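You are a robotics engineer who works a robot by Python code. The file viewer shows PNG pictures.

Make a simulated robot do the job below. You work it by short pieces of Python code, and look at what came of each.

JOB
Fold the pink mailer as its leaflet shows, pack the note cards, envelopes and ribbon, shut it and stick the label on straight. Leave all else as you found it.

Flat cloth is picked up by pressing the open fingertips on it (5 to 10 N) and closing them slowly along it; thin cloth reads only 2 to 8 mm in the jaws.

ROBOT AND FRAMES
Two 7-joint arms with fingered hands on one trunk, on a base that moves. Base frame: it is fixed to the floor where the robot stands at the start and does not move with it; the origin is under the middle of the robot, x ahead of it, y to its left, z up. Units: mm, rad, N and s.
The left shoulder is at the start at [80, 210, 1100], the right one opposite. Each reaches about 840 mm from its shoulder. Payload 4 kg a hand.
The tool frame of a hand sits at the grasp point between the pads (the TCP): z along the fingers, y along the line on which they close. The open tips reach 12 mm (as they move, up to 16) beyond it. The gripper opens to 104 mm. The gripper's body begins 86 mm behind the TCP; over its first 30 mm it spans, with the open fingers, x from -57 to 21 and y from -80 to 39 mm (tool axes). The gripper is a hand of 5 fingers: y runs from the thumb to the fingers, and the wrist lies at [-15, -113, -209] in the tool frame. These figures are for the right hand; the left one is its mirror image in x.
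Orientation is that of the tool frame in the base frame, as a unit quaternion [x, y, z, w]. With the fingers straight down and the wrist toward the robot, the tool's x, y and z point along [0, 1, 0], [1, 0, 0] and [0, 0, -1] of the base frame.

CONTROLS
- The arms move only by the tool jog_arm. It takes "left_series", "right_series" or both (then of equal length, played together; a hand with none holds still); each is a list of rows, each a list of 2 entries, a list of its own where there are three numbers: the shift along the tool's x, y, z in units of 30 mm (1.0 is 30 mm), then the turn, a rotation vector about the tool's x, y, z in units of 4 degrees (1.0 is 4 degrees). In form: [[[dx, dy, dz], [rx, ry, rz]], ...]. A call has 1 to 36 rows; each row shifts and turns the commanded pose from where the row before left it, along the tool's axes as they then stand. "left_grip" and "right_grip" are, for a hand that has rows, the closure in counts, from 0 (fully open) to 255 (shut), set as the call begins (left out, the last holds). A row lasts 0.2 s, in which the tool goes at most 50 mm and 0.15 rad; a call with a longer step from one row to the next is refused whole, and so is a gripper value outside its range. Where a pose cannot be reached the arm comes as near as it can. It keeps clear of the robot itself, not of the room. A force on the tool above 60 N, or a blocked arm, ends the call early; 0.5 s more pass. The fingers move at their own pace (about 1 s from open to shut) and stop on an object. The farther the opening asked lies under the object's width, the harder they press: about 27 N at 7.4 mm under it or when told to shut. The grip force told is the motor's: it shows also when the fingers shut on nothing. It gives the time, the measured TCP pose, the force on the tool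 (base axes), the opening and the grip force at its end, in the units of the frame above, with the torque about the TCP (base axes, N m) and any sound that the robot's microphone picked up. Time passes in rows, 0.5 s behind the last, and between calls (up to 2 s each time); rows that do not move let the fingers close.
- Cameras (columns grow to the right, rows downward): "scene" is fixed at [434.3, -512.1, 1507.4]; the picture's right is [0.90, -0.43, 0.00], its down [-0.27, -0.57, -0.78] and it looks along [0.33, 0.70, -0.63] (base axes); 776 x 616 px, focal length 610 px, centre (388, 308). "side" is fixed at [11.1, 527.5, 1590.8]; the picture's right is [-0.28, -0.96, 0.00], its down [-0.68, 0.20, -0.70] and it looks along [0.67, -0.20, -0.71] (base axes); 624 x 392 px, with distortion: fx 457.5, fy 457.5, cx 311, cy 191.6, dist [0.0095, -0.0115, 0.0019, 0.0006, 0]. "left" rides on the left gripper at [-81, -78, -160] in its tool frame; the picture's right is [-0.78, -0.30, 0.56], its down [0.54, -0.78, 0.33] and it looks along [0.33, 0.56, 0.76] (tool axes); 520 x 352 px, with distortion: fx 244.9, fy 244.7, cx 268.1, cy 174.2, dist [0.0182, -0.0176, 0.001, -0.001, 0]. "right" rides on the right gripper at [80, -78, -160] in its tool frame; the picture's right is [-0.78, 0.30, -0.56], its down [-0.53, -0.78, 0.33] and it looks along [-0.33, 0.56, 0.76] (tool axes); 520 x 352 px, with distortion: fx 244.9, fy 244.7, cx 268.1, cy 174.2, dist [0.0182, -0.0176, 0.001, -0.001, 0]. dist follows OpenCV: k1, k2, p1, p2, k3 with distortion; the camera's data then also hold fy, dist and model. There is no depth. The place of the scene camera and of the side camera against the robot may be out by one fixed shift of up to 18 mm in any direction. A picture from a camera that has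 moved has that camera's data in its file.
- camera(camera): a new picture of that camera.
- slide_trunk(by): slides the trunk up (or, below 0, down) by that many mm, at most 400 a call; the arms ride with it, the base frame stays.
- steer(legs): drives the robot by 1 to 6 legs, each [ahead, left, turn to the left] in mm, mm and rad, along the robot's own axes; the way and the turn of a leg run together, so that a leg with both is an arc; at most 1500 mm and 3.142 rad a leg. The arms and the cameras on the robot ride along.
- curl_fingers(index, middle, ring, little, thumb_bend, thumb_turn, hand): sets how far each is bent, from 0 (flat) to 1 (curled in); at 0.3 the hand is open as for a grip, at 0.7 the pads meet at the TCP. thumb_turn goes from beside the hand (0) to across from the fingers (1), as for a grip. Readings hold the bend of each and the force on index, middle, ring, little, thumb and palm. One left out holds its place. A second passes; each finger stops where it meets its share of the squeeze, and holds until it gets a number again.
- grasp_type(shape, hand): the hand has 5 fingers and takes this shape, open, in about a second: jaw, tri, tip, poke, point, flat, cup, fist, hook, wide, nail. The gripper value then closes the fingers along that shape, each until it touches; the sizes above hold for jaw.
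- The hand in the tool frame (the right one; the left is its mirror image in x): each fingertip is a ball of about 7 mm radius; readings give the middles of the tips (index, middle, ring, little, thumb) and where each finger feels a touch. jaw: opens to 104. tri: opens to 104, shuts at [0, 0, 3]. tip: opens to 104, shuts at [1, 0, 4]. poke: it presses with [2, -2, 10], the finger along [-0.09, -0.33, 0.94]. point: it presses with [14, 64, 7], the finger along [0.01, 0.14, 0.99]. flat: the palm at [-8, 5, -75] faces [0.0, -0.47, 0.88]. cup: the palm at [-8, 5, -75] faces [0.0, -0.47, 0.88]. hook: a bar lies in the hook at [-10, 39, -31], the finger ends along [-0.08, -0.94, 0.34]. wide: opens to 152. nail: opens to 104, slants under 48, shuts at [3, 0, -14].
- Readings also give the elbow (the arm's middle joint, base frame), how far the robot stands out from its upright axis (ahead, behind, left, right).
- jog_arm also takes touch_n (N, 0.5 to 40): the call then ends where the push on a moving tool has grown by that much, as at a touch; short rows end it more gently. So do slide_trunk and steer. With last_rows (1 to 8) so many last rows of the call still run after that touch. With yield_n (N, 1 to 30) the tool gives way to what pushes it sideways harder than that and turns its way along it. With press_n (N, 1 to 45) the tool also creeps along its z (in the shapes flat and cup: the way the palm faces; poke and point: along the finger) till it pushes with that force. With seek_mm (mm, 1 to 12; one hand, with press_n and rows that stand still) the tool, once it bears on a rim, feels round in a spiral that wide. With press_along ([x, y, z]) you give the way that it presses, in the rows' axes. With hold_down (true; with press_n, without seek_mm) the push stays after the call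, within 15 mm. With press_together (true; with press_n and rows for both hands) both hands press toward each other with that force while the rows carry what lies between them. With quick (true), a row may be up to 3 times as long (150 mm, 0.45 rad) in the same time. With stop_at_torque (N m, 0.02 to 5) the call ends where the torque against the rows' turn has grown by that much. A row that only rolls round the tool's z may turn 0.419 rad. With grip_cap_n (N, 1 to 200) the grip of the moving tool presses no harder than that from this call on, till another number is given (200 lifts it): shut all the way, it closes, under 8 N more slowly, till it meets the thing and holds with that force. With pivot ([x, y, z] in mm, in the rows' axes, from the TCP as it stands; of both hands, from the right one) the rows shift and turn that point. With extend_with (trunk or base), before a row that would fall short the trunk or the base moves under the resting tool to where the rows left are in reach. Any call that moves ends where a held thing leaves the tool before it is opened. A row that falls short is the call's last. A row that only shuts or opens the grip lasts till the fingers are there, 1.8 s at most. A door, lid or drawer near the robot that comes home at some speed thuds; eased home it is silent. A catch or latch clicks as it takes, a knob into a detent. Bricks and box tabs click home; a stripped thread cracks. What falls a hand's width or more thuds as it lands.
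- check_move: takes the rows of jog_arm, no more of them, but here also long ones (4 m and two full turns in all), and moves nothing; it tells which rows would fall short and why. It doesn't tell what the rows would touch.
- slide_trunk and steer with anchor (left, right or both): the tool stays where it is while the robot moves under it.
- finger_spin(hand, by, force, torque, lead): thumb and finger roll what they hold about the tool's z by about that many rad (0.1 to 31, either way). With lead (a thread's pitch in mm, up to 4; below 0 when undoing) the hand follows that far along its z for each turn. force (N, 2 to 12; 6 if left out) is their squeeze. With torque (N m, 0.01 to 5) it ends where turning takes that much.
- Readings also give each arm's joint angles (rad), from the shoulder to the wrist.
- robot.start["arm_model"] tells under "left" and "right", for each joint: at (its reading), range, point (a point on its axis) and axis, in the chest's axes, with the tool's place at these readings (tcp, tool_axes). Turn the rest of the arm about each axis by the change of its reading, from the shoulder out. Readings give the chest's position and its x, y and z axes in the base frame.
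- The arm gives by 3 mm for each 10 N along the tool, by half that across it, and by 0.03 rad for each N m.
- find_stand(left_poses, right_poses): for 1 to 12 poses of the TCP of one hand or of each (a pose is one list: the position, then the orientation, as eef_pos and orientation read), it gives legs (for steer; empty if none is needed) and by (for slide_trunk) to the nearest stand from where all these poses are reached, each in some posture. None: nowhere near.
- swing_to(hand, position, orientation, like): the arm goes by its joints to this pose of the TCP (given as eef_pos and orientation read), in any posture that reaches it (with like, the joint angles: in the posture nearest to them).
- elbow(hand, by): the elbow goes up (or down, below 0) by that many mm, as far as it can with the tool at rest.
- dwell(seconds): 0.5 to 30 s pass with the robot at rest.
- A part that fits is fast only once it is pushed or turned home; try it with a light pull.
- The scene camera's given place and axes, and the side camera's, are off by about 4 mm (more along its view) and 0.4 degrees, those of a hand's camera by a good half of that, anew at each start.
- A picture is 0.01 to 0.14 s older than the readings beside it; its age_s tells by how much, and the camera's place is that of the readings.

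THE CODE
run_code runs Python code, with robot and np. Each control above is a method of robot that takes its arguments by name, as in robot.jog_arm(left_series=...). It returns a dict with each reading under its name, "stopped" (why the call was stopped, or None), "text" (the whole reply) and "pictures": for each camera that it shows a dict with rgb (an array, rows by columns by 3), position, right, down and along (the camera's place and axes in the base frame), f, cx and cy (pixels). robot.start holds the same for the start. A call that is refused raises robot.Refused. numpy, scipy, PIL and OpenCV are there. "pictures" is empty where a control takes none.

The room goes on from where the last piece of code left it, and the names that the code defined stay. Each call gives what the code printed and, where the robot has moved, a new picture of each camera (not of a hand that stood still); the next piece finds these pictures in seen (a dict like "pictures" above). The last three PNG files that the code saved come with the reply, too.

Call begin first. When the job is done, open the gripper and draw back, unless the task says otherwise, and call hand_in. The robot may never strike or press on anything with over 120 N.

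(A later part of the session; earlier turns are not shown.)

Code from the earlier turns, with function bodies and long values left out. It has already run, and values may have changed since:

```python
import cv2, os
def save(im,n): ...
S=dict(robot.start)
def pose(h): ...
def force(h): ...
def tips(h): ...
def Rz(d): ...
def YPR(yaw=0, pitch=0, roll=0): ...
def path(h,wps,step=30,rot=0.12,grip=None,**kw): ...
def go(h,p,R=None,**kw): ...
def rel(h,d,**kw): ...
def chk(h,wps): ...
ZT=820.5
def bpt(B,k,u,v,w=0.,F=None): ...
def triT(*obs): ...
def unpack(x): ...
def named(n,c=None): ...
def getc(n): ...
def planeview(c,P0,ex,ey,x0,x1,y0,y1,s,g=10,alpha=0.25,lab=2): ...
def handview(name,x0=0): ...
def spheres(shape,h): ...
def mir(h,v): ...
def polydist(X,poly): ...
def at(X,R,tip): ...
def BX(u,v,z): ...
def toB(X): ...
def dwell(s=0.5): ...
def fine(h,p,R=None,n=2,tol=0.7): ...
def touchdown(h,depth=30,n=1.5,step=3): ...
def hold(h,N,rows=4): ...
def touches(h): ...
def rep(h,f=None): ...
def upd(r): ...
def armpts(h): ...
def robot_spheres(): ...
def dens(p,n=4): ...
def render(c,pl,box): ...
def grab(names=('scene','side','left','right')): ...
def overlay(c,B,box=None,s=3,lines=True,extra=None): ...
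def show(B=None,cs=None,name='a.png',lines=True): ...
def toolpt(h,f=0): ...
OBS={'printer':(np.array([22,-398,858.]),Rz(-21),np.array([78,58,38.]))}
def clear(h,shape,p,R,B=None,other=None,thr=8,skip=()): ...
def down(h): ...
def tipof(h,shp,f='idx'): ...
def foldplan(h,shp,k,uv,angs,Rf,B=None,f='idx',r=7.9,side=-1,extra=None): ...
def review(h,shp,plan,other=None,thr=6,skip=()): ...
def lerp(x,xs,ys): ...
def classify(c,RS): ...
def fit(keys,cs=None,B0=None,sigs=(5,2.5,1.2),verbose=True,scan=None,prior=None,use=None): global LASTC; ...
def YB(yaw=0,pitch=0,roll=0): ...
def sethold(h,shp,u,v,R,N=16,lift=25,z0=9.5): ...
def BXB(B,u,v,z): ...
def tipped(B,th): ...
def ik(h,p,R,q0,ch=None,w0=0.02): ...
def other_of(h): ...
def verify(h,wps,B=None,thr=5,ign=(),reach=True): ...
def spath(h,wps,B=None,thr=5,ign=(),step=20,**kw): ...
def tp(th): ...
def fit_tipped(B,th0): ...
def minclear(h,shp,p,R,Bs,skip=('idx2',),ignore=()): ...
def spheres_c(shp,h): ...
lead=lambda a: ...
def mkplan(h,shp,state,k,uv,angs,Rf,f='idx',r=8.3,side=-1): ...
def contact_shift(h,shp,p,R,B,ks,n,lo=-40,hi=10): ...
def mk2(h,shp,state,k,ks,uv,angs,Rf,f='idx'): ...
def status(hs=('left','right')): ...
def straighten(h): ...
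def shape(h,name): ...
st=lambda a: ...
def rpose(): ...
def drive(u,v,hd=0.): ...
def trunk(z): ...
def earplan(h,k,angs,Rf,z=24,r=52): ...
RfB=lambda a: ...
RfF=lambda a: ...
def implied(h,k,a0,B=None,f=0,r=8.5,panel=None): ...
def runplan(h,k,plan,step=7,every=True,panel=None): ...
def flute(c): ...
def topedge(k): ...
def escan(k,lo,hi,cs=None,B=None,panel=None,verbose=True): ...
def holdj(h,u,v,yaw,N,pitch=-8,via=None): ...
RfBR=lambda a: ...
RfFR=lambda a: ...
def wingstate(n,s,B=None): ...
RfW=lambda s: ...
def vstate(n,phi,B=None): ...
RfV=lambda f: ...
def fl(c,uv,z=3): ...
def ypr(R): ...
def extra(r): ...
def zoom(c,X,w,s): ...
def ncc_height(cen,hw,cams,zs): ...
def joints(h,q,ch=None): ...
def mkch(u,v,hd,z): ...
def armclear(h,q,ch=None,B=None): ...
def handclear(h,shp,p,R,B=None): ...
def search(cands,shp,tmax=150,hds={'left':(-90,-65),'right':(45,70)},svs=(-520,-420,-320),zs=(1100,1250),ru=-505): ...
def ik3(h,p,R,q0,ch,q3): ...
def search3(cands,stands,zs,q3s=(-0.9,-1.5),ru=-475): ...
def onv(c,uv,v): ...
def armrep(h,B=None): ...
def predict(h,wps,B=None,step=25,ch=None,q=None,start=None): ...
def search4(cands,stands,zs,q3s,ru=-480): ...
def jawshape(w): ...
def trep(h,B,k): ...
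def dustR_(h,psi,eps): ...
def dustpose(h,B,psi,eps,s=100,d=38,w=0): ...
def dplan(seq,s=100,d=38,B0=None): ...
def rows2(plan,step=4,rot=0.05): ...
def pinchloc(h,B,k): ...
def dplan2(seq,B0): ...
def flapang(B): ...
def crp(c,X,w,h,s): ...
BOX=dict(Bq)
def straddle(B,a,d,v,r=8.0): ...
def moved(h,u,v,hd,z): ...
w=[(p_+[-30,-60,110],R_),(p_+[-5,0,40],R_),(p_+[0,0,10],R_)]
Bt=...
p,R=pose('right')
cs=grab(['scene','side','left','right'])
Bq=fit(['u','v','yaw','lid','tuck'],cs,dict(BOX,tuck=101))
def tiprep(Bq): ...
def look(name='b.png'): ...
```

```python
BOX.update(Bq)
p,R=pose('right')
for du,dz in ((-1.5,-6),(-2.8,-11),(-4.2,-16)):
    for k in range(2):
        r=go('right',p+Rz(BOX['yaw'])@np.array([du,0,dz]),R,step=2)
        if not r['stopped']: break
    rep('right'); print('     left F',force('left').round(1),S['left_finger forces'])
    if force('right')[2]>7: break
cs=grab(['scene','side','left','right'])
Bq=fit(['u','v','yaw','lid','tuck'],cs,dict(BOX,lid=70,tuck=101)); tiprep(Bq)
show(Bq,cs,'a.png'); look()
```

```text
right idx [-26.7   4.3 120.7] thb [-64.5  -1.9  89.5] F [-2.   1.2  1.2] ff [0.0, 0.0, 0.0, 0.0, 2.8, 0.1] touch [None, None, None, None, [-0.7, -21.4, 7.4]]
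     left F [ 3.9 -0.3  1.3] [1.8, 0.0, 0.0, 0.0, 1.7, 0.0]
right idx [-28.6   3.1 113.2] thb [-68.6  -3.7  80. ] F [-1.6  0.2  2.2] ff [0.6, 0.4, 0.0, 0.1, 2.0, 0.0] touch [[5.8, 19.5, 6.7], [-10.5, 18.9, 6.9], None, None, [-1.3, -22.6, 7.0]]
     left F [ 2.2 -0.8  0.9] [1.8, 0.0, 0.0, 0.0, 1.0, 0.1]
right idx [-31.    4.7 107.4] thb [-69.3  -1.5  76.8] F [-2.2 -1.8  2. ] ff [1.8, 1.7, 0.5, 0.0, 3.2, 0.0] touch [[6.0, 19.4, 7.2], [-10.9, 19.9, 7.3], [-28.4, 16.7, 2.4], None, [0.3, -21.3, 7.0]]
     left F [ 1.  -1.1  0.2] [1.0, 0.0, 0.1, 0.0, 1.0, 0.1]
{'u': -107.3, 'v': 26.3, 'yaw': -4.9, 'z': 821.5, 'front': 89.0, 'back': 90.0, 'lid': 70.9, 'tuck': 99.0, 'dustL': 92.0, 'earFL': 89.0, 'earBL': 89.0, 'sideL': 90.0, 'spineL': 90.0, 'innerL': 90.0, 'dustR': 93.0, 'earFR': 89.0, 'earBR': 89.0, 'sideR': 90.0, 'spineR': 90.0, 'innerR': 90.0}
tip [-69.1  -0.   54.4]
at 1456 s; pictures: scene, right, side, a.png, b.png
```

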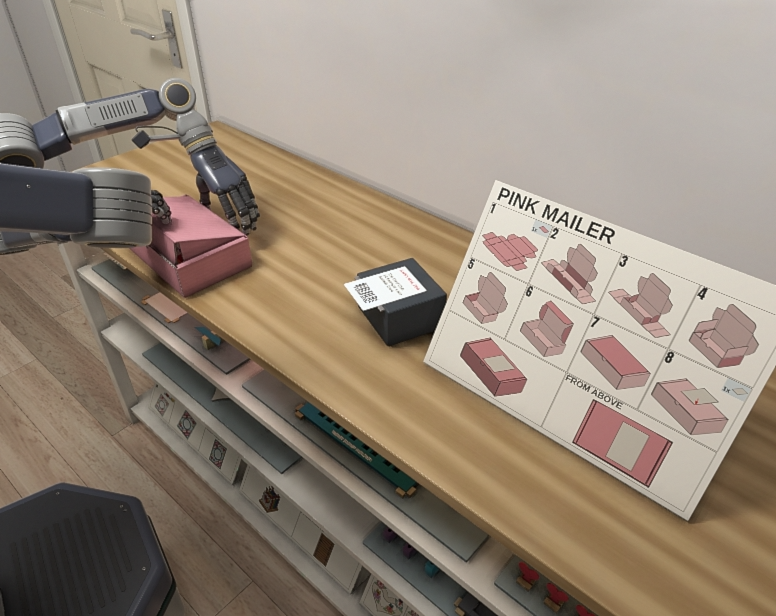

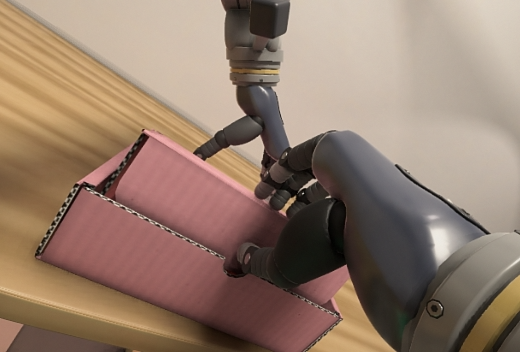

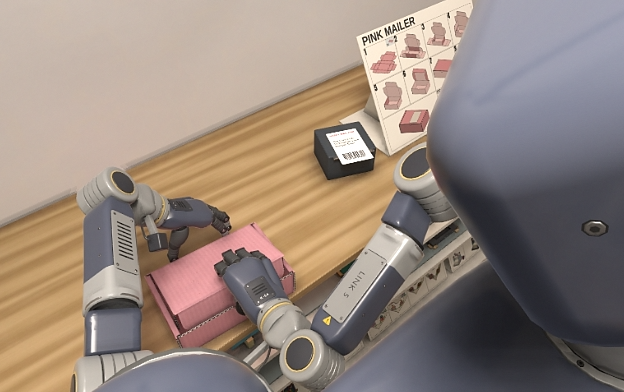

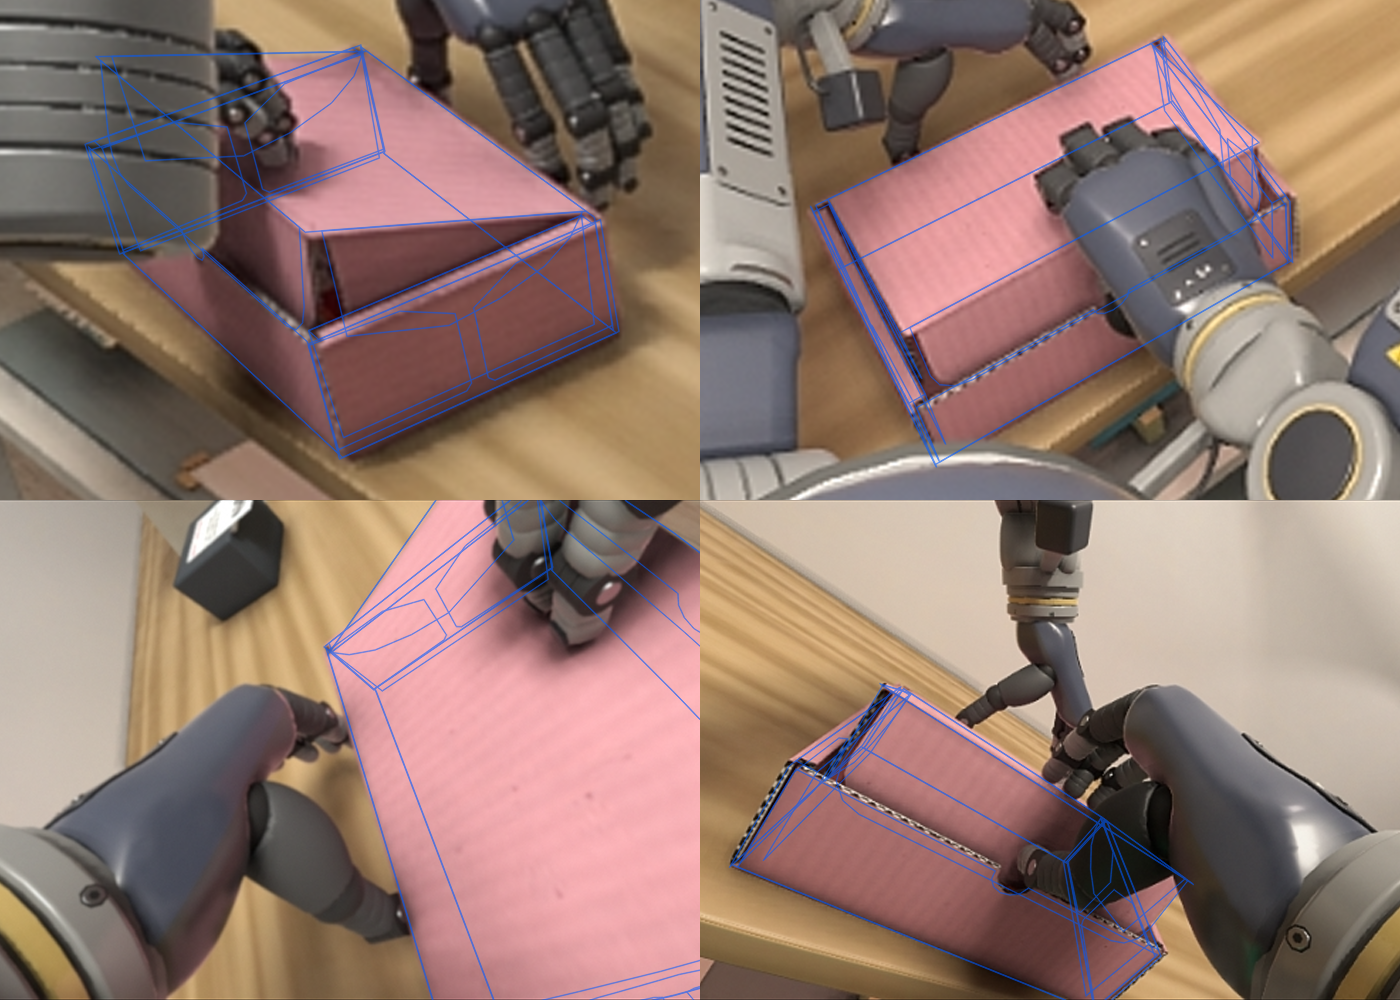

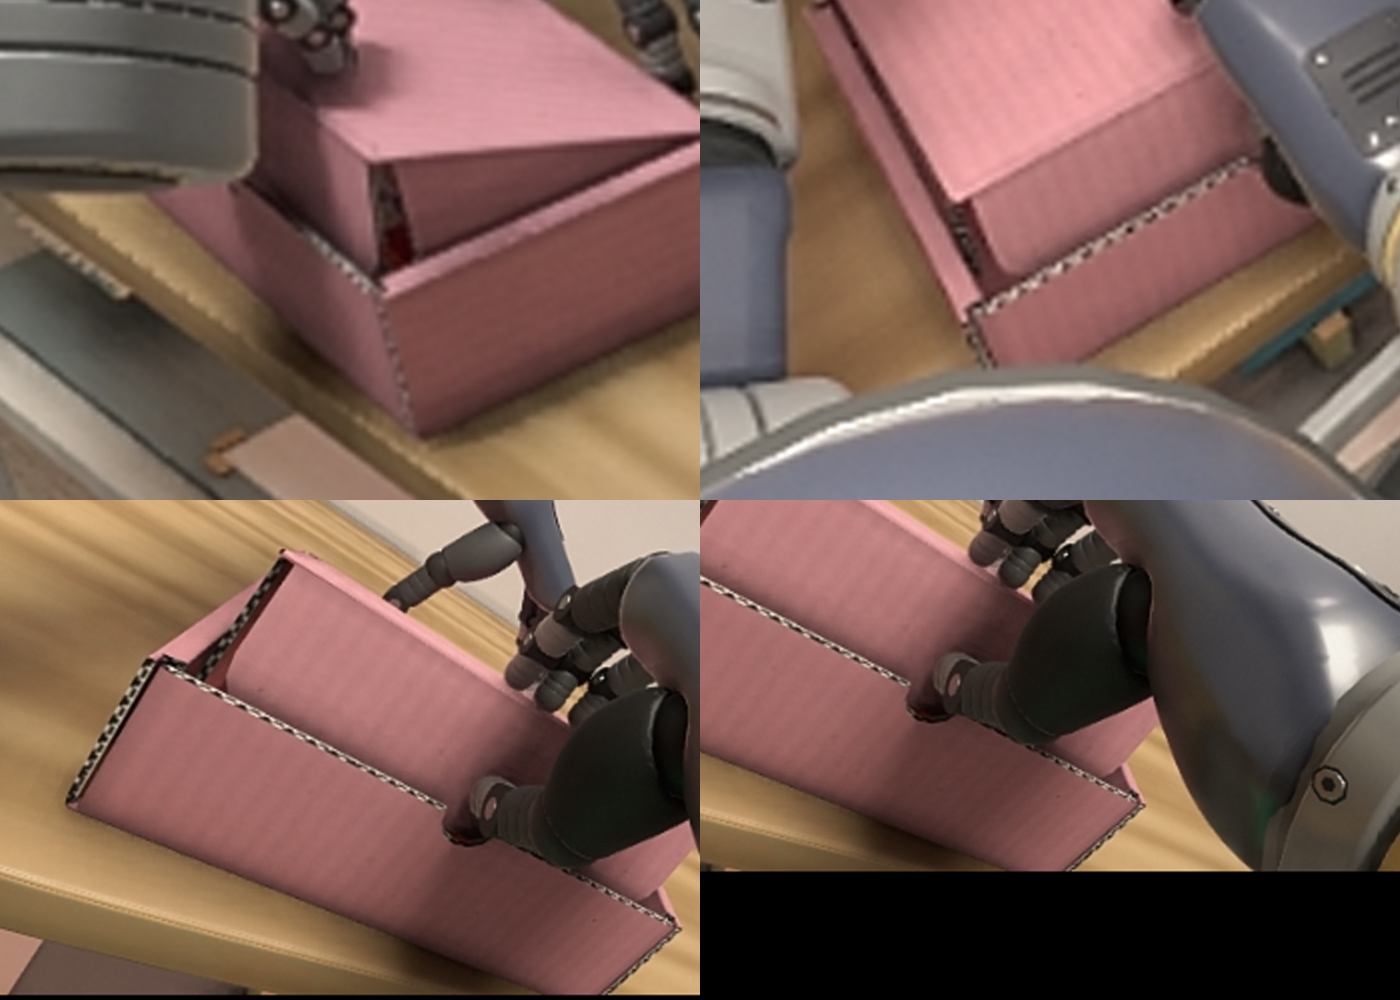

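```python
BOX.update(Bq)
p,R=pose('right'); ft=tips('right')[1]; tl=R.T@(ft-p)
print(toB(ft).round(1),tl.round(1))
wp=[]
for pit,dz in ((32,-0.5),(24,-1.5),(16,-2.5),(8,-4),(0,-6),(-5,-8)):
    Rk=YB(0,pit,0); wp.append((at(ft+Rz(BOX['yaw'])@np.array([0.3*dz,0,dz]),Rk,tl),Rk))
print(chk('right',wp).split('\n')[0])
for p_,R_ in wp:
    for k in range(2):
        r=go('right',p_,R_,step=3,rot=0.05)
        if not r['stopped']: break
    rep('right')
    if np.linalg.norm(force('right'))>12: break
cs=grab(['scene','side','left','right'])
Bq=fit(['u','v','yaw','lid'],cs,dict(BOX,lid=75,tuck=96)); tiprep(Bq)
show(Bq,cs,'a.png')
```

```text
[-30.2 -12.8 107.4] [-10.9  24.    4.3]
every row is in reach
right idx [-31.4   6.3 107.1] thb [-73.5   0.1  82. ] F [-0.1  0.2  1. ] ff [0.2, 0.9, 0.0, 0.1, 0.3, 0.0] touch [None, [-12.8, 21.3, 11.3], None, None, [-0.6, -19.6, 8.3]]
right idx [-28.7   3.6 106.8] thb [-75.6  -2.9  87.2] F [ 0.4 -0.2  1.4] ff [0.1, 0.8, 0.0, 0.0, 0.0, 0.1] touch [None, [-13.4, 23.7, 11.2], None, None, None]
right idx [-29.3   2.1 106.4] thb [-79.   -3.8  92.6] F [ 1.1 -1.   2.6] ff [0.2, 2.1, 0.1, 0.1, 0.1, 0.0] touch [[5.6, 21.8, 10.4], [-15.1, 25.4, 12.6], None, None, None]
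right idx [-31.1   5.7 101.7] thb [-81.9   0.5  95.4] F [ 1.6 -1.1  1.7] ff [0.0, 1.8, 0.0, 0.0, 0.0, 0.1] touch [None, [-10.5, 22.8, 12.4], None, None, None]
right idx [-30.7   2.5 102. ] thb [-81.9  -2.4 103. ] F [ 0.3 -0.   0.4] ff [0.0, 0.7, 0.0, 0.0, 0.1, 0.0] touch [None, [-10.0, 22.0, 10.3], None, None, None]
right idx [-32.3   3.4 100.7] thb [-83.2  -1.8 106.2] F [ 0.1 -0.1  2.5] ff [0.0, 2.4, 0.0, 0.0, 0.0, 0.0] touch [None, [-9.3, 23.0, 11.7], None, None, None]
{'u': -107.4, 'v': 26.9, 'yaw': -4.8, 'z': 821.5, 'front': 89.0, 'back': 90.0, 'lid': 73.4, 'tuck': 96.0, 'dustL': 92.0, 'earFL': 89.0, 'earBL': 89.0, 'sideL': 90.0, 'spineL': 90.0, 'innerL': 90.0, 'dustR': 93.0, 'earFR': 89.0, 'earBR': 89.0, 'sideR': 90.0, 'spineR': 90.0, 'innerR': 90.0}
tip [-71.4  -0.   48.8]
at 1465 s; pictures: scene, right, left, side, a.png
```

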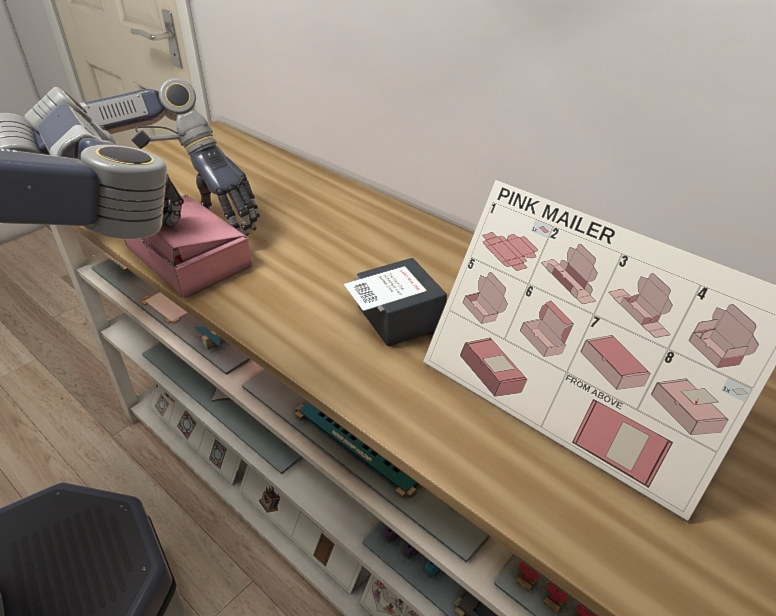

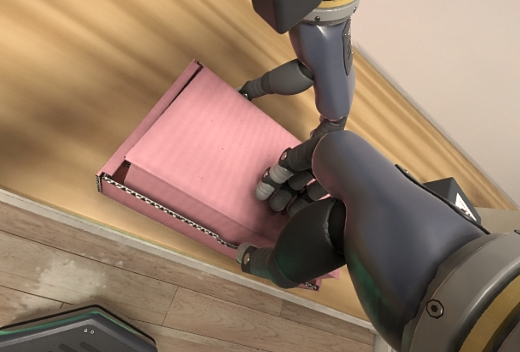

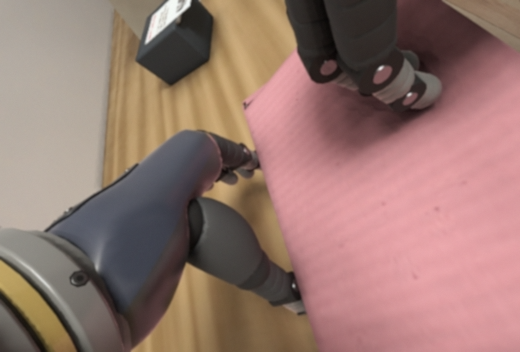

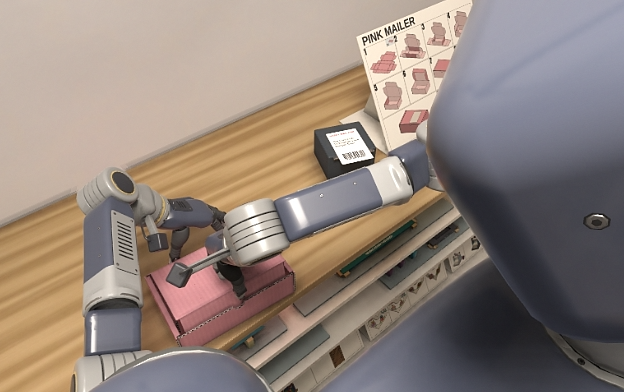

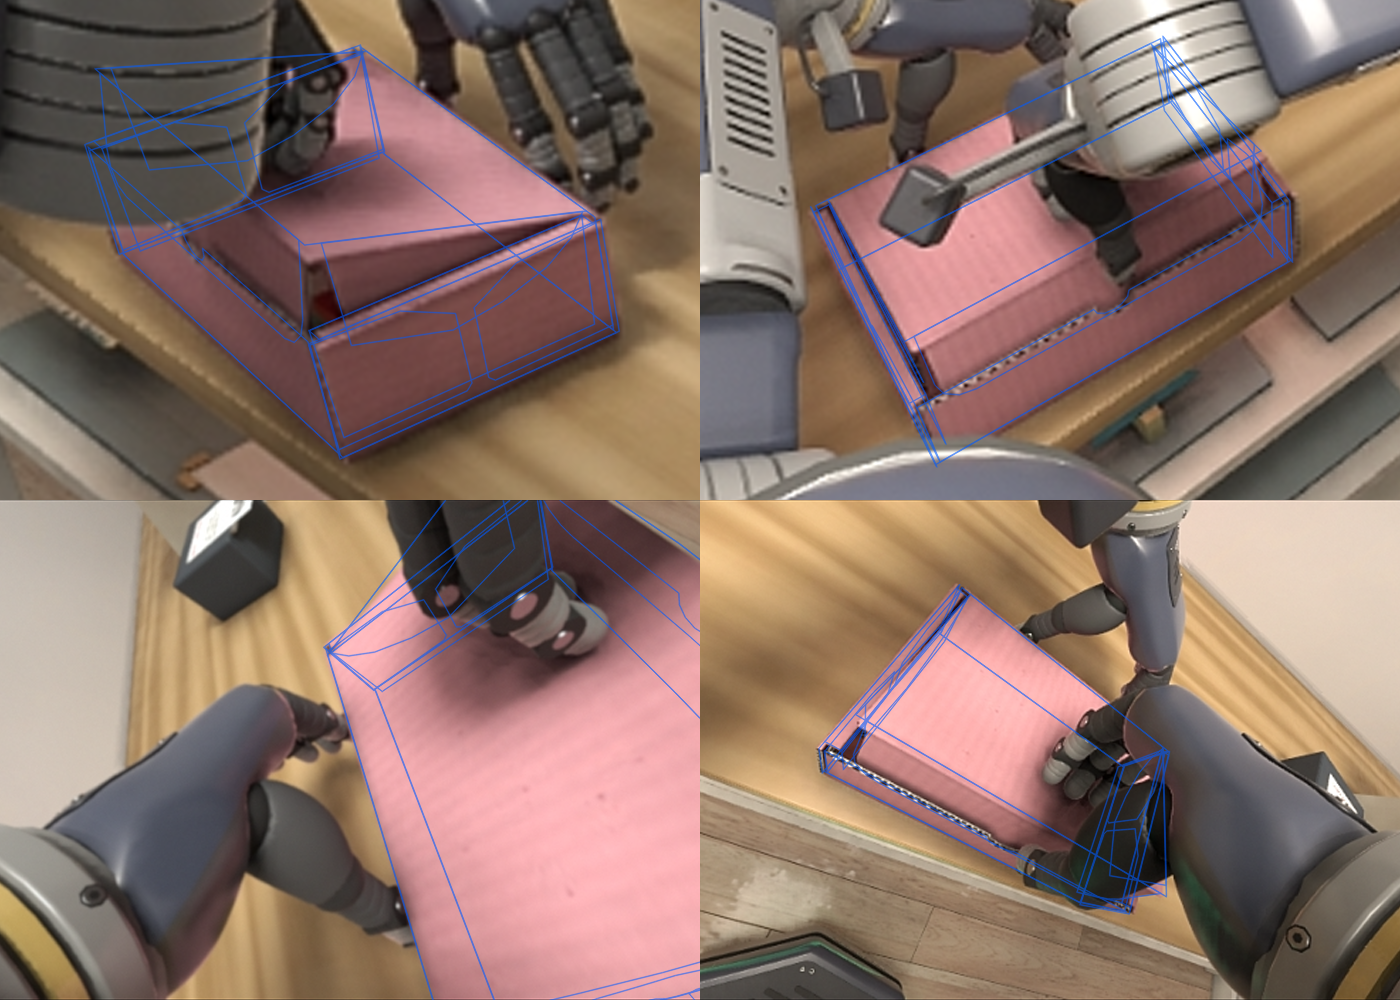

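```python
BOX.update(Bq)
p,R=pose('right'); z0=toB(tips('right')[1])[2]
for zt in (94,88,83,79,76,74,72,70.5):
    dz=zt-z0
    for k in range(2):
        r=go('right',p+Rz(BOX['yaw'])@np.array([0.12*dz,0,dz]),R,step=2)
        if not r['stopped']: break
    print(zt,end=' '); rep('right')
    if force('right')[2]>7: break
cs=grab(['scene','side','left','right'])
Bq=dict(BOX,lid=90,tuck=90)
show(Bq,cs,'a.png'); look()
```

```text
94 right idx [-32.9   1.6  93.7] thb [-83.8  -3.5  99. ] F [ 0.5 -0.2  2.1] ff [1.8, 0.3, 0.0, 0.1, 0.0, 0.1] touch [[10.0, 26.7, 12.7], [-6.6, 24.8, 11.6], None, None, None]
88 right idx [-34.5   1.8  88. ] thb [-85.4  -3.3  93.5] F [-0.7 -0.   2.1] ff [1.9, 0.0, 0.0, 0.1, 0.0, 0.0] touch [[10.3, 26.0, 12.3], None, None, None, None]
83 right idx [-34.1   3.2  82.3] thb [-85.   -1.9  87.8] F [1.3 0.3 3.4] ff [2.2, 0.0, 0.0, 0.0, 0.0, 0.0] touch [[10.2, 26.0, 11.7], None, None, None, None]
79 right idx [-33.6   4.   77.1] thb [-84.5  -1.1  82.6] F [1.1 0.1 2. ] ff [1.3, 0.2, 0.0, 0.1, 0.0, 0.0] touch [[10.1, 26.4, 12.0], None, None, None, None]
76 right idx [-35.6   3.   78.1] thb [-86.5  -2.2  83.6] F [0.8 0.5 1.5] ff [1.7, 0.0, 0.0, 0.0, 0.1, 0.1] touch [[10.2, 27.1, 11.9], None, None, None, None]
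74 right idx [-34.9   3.6  71.8] thb [-85.8  -1.6  77.3] F [-0.4  0.1  1.6] ff [0.6, 1.6, 0.0, 0.0, 0.0, 0.1] touch [[10.2, 25.9, 12.1], [-7.6, 23.0, 12.3], None, None, None]
72 right idx [-38.    2.4  71.4] thb [-88.9  -2.3  76.9] F [ 0.5 -0.3  1.9] ff [2.0, 0.0, 0.1, 0.0, 0.0, 0.2] touch [[9.3, 25.9, 11.7], None, None, None, None]
70.5 right idx [-36.2   5.1  71.3] thb [-86.3  -1.2  76.8] F [-1.6 -0.7  1.6] ff [1.2, 0.8, 0.0, 0.0, 0.0, 0.1] touch [[10.3, 25.1, 11.9], [-7.7, 22.2, 11.7], None, None, None]
at 1472 s; pictures: scene, right, side, a.png, b.png
```

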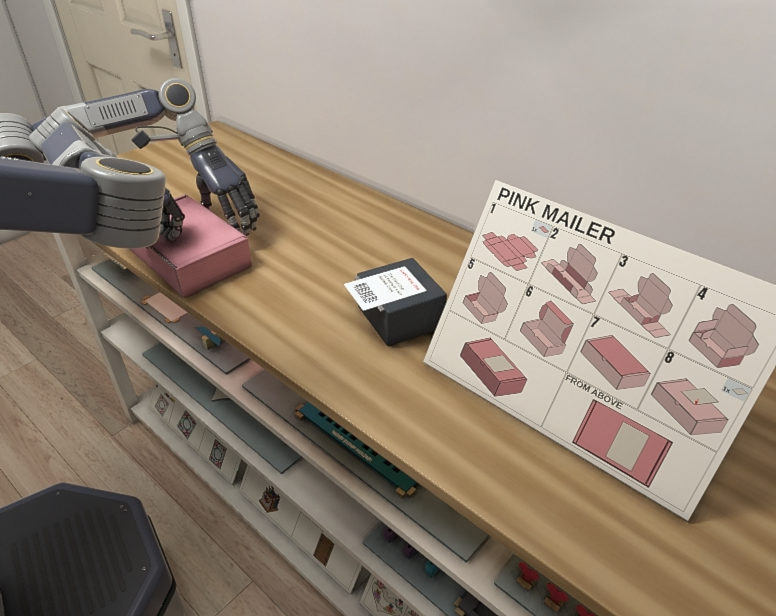

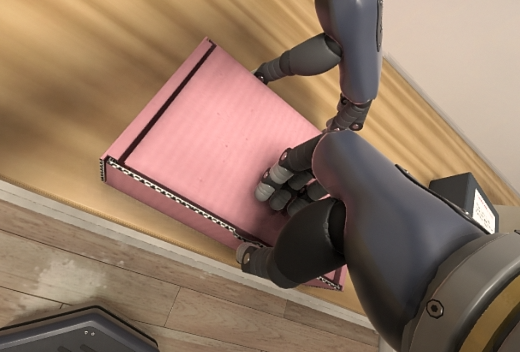

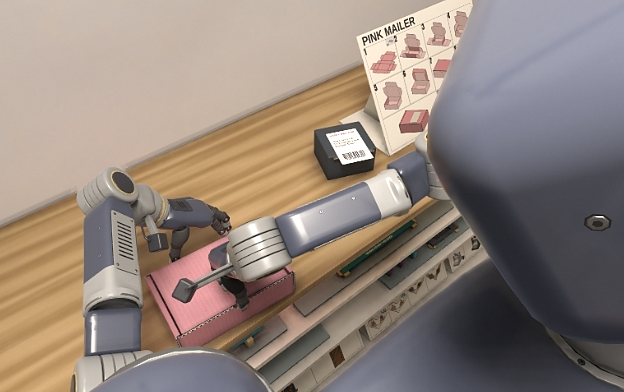

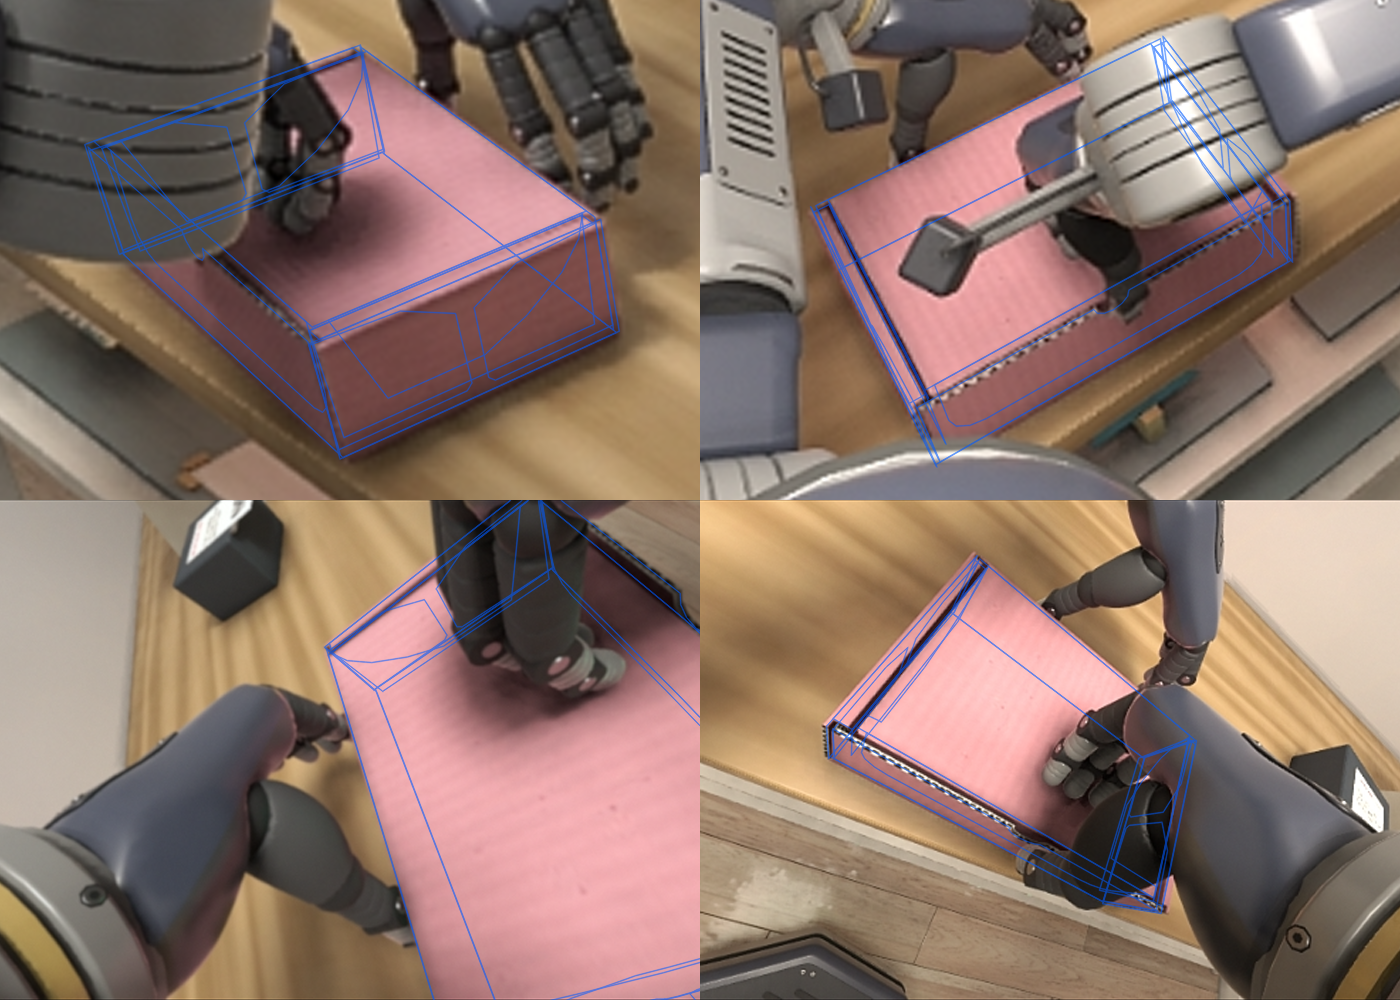

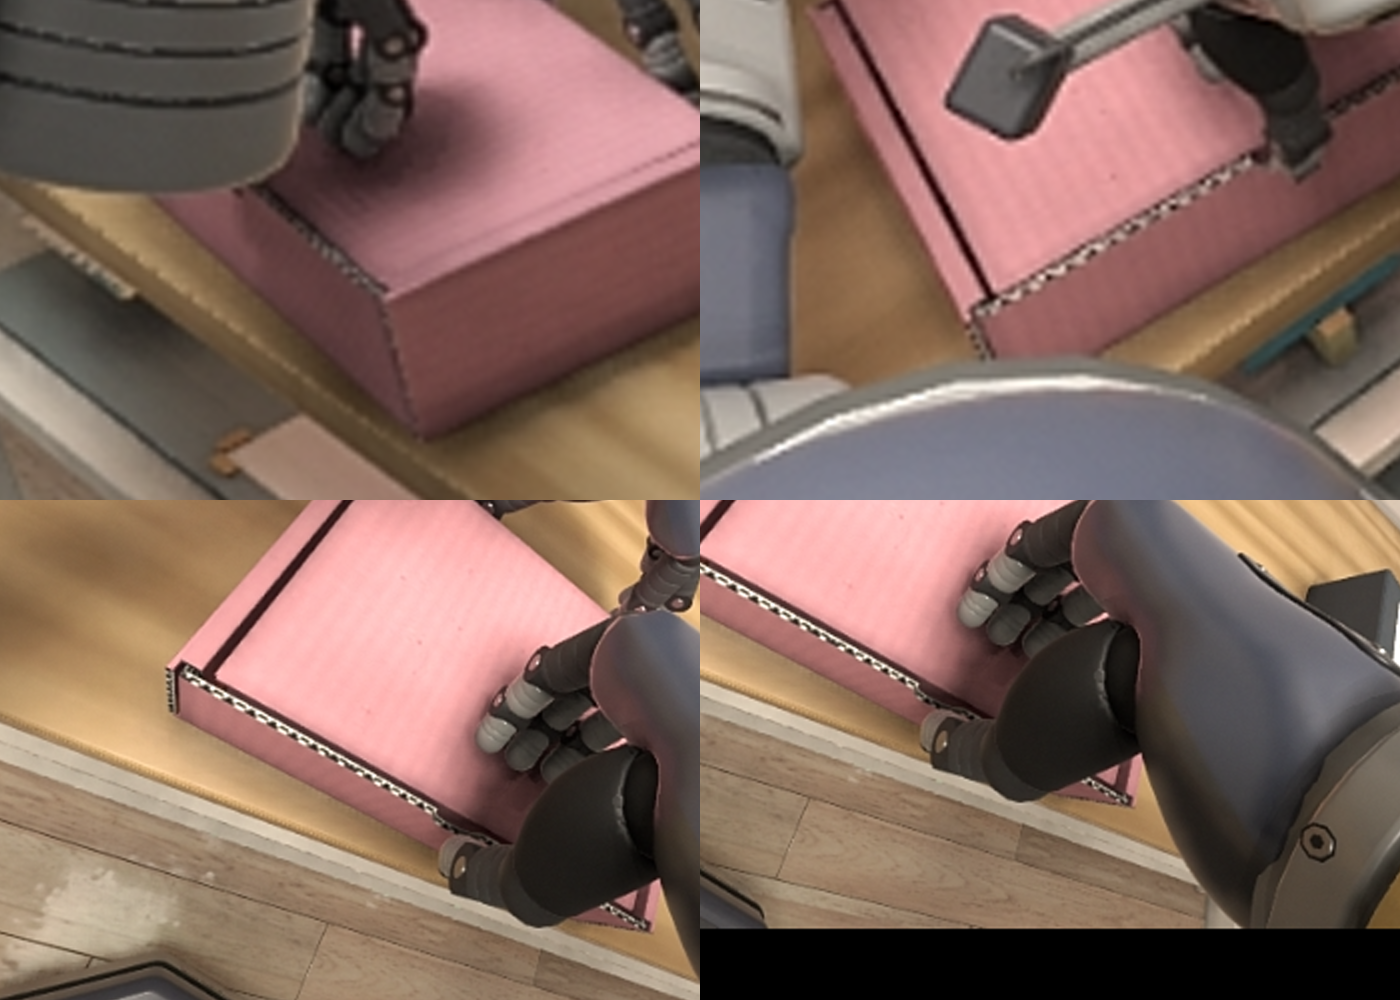

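```python
p,R=pose('right'); z0=toB(tips('right')[1])[2]
for zt in (69,67.5,66):
    r=go('right',p+np.array([0,0,zt-z0]),R,step=1.5)
    print(zt,end=' '); rep('right')
    if force('right')[2]>4.5: break
dwell(1.5); rep('right')
for dz in (3,6,10,16):
    r=go('right',p+np.array([0,0,dz]),R,step=3)
    print(dz,end=' '); rep('right')
go('right',p+np.array([0,0,50]),R,step=10)
cs=grab(['scene','side','left','right'])
show(Bq,cs,'a.png'); look()
```

```text
69 right idx [-35.8   4.5  70.3] thb [-86.3  -1.5  74.6] F [-1.  -0.7  3.4] ff [3.4, 0.0, 0.1, 0.1, 0.0, 0.1] touch [[9.9, 25.3, 11.0], None, None, None, None]
67.5 right idx [-35.6   4.6  70.1] thb [-85.7  -1.9  74.7] F [-1.2 -0.3  5.7] ff [5.5, 0.6, 0.1, 0.0, 0.0, 0.0] touch [[10.1, 25.5, 11.7], [-7.0, 22.7, 12.6], None, None, None]
right idx [-35.8   4.6  70.4] thb [-85.9  -1.8  75. ] F [-1.7 -1.2  7.4] ff [7.0, 0.0, 0.0, 0.0, 0.1, 0.0] touch [[9.9, 25.5, 12.0], None, None, None, None]
3 right idx [-31.6   4.6  69.5] thb [-86.3  -1.3  77.2] F [-0.5  0.6  1.6] ff [1.3, 0.1, 0.0, 0.0, 0.1, 0.0] touch [[9.9, 30.2, 13.7], None, None, None, None]
6 right idx [-35.5   5.3  77.7] thb [-86.5  -1.3  83. ] F [ 0.4  0.1 -0.1] ff [0.0, 0.0, 0.1, 0.0, 0.0, 0.1] touch None
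10 right idx [-34.9   5.2  81.4] thb [-85.9  -1.4  86.7] F [0.2 0.1 0.2] ff [0.0, 0.0, 0.0, 0.1, 0.0, 0.0] touch None
16 right idx [-34.6   6.9  88.6] thb [-85.6   0.3  93.9] F [-0.2  1.3  1. ] ff [0.1, 0.1, 0.0, 0.0, 0.0, 0.1] touch None
at 1479 s; pictures: scene, right, side, a.png, b.png
```

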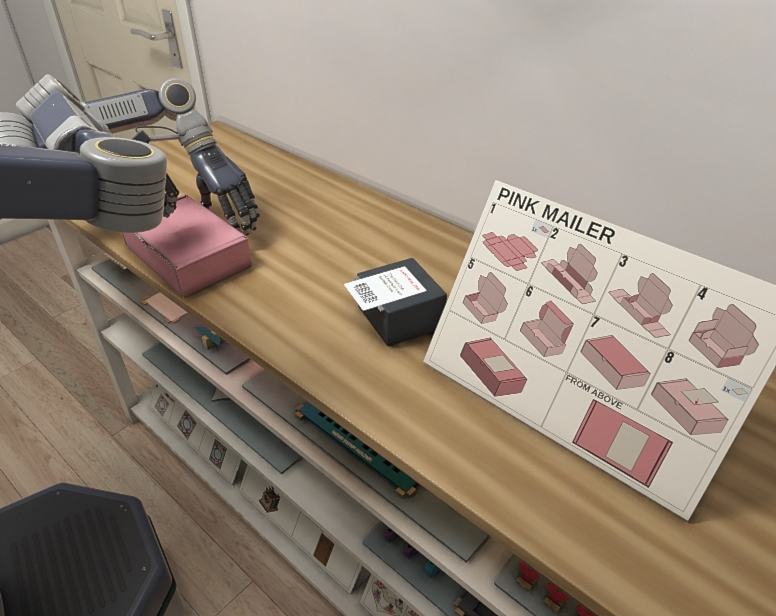

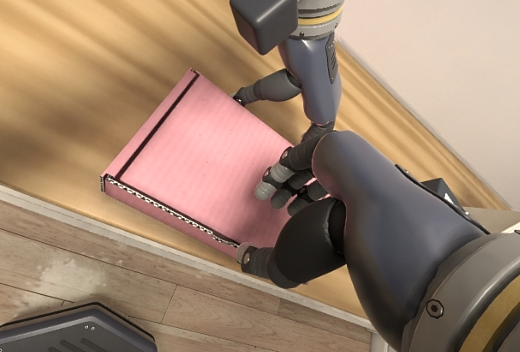

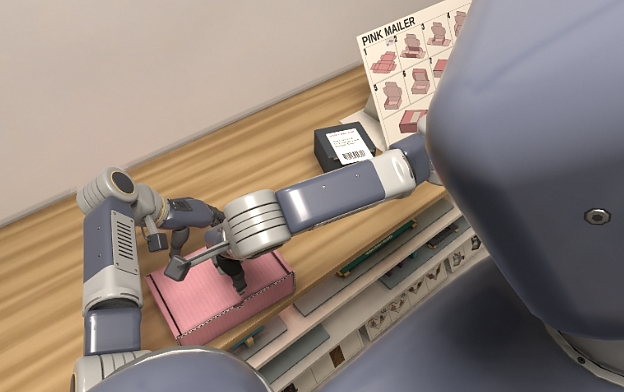

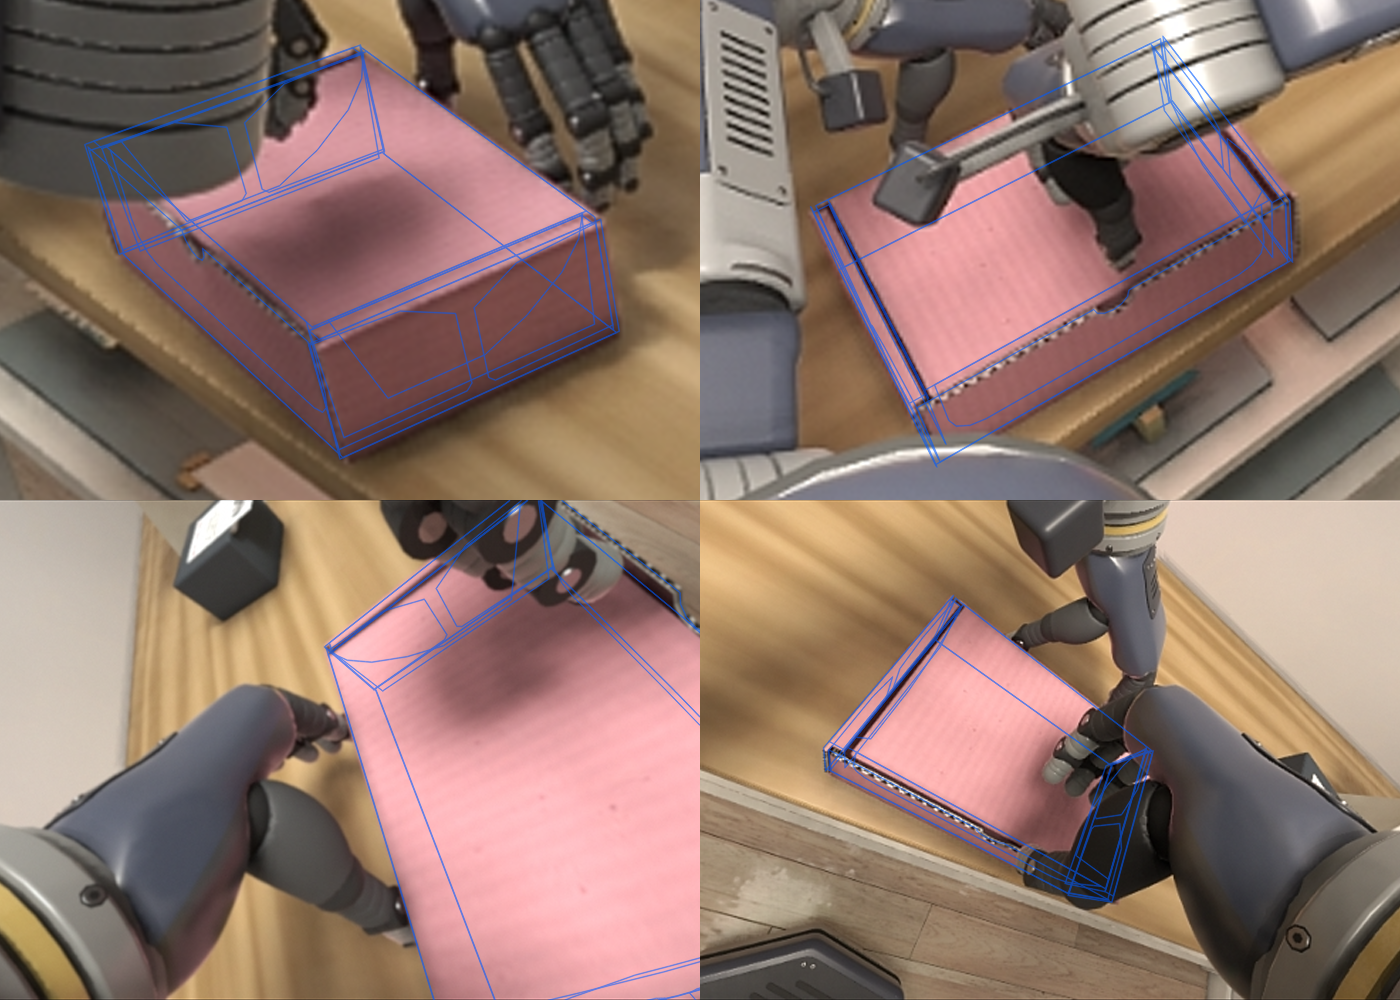

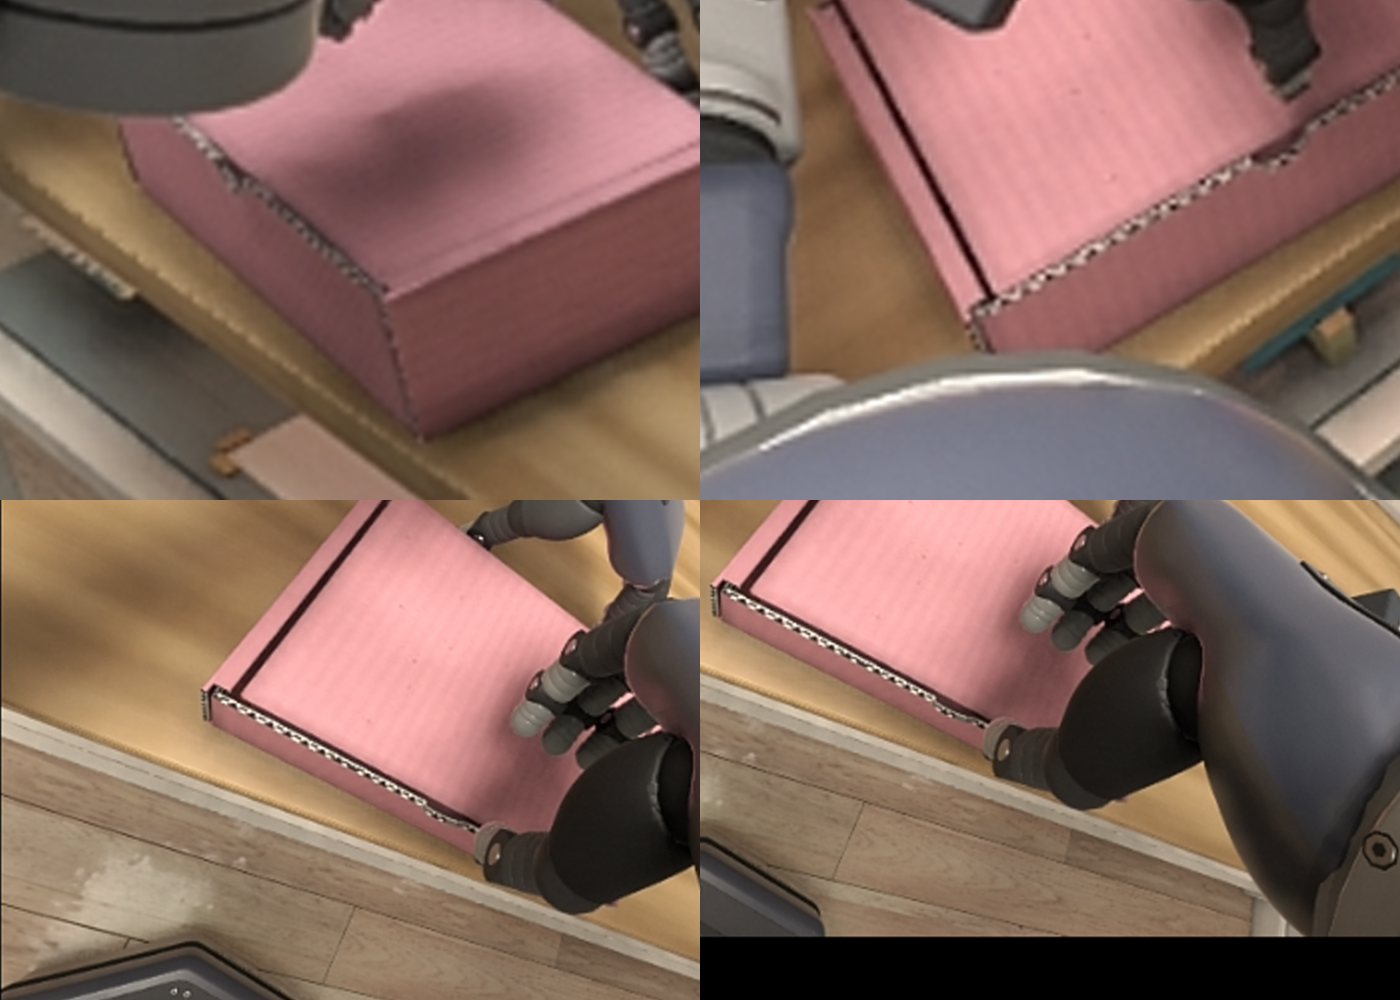

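```python
BOX.update(lid=91,tuck=86)
rel('left',Rz(BOX['yaw'])@np.array([15,0,0]),step=5)
p,R=pose('left')
spath('left',[(p+[5,20,80],R),(p+[-10,130,130],R)],BOX,thr=4,step=20)
p,R=pose('right')
path('right',[(p+[0,-20,70],R),(p+[0,-170,110],YPR(-10,10,0))],step=20)
armrep('left'); armrep('right')
cs=grab(['scene','side','left','right'])
Bq=fit(['u','v','yaw','lid'],cs,BOX)
show(Bq,cs,'a.png')
print(OBS)
```

```text
left [-17. 143. 996.] q [ 0.61  0.99 -0.52  1.1   1.13 -1.82 -1.23] elb [-265.  305. 1072.] arm {} hand {}
right [-168. -141. 1058.] q [ 0.53  1.43 -1.52  2.04  0.65 -1.53  1.39] elb [-398. -419. 1208.] arm {} hand {}
{'u': -108.4, 'v': 24.6, 'yaw': -4.6, 'z': 821.5, 'front': 89.0, 'back': 90.0, 'lid': 86.2, 'tuck': 86.0, 'dustL': 92.0, 'earFL': 89.0, 'earBL': 89.0, 'sideL': 90.0, 'spineL': 90.0, 'innerL': 90.0, 'dustR': 93.0, 'earFR': 89.0, 'earBR': 89.0, 'sideR': 90.0, 'spineR': 90.0, 'innerR': 90.0}
{'printer': (array([  22., -398.,  858.]), array([[ 0.93,  0.36,  0.  ],
       [-0.36,  0.93, -0.  ],
       [-0.  ,  0.  ,  1.  ]]), array([78., 58., 38.])), 'leaflet': (array([  49.37, -716.  ,  951.26]), array([[ 0.87,  0.  ,  0.49],
       [ 0.  ,  1.  ,  0.  ],
       [-0.49,  0.  ,  0.87]]), array([  4., 211., 152.])), 'stand': (array([  70. , -716. ,  822.5]), array([[1., 0., 0.],
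       [0., 1., 0.],
       [0., 0., 1.]]), array([ 97., 211.,   4.])), 'fin0': (array([  90.59, -590.  ,  913.56]), array([[ 0.95, -0.  , -0.3 ],
       [ 0.  ,  1.  , -0.  ],
       [ 0.3 ,  0.  ,  0.95]]), array([ 37.,   4., 108.])), 'fin1': (array([  90.59, -838.  ,  913.56]), array([[ 0.95, -0.  , -0.3 ],
       [ 0.  ,  1.  , -0.  ],
       [ 0.3 ,  0.  ,  0.95]]), array([ 37.,   4., 108.]))}
at 1487 s; pictures: scene, right, left, side, a.png
```

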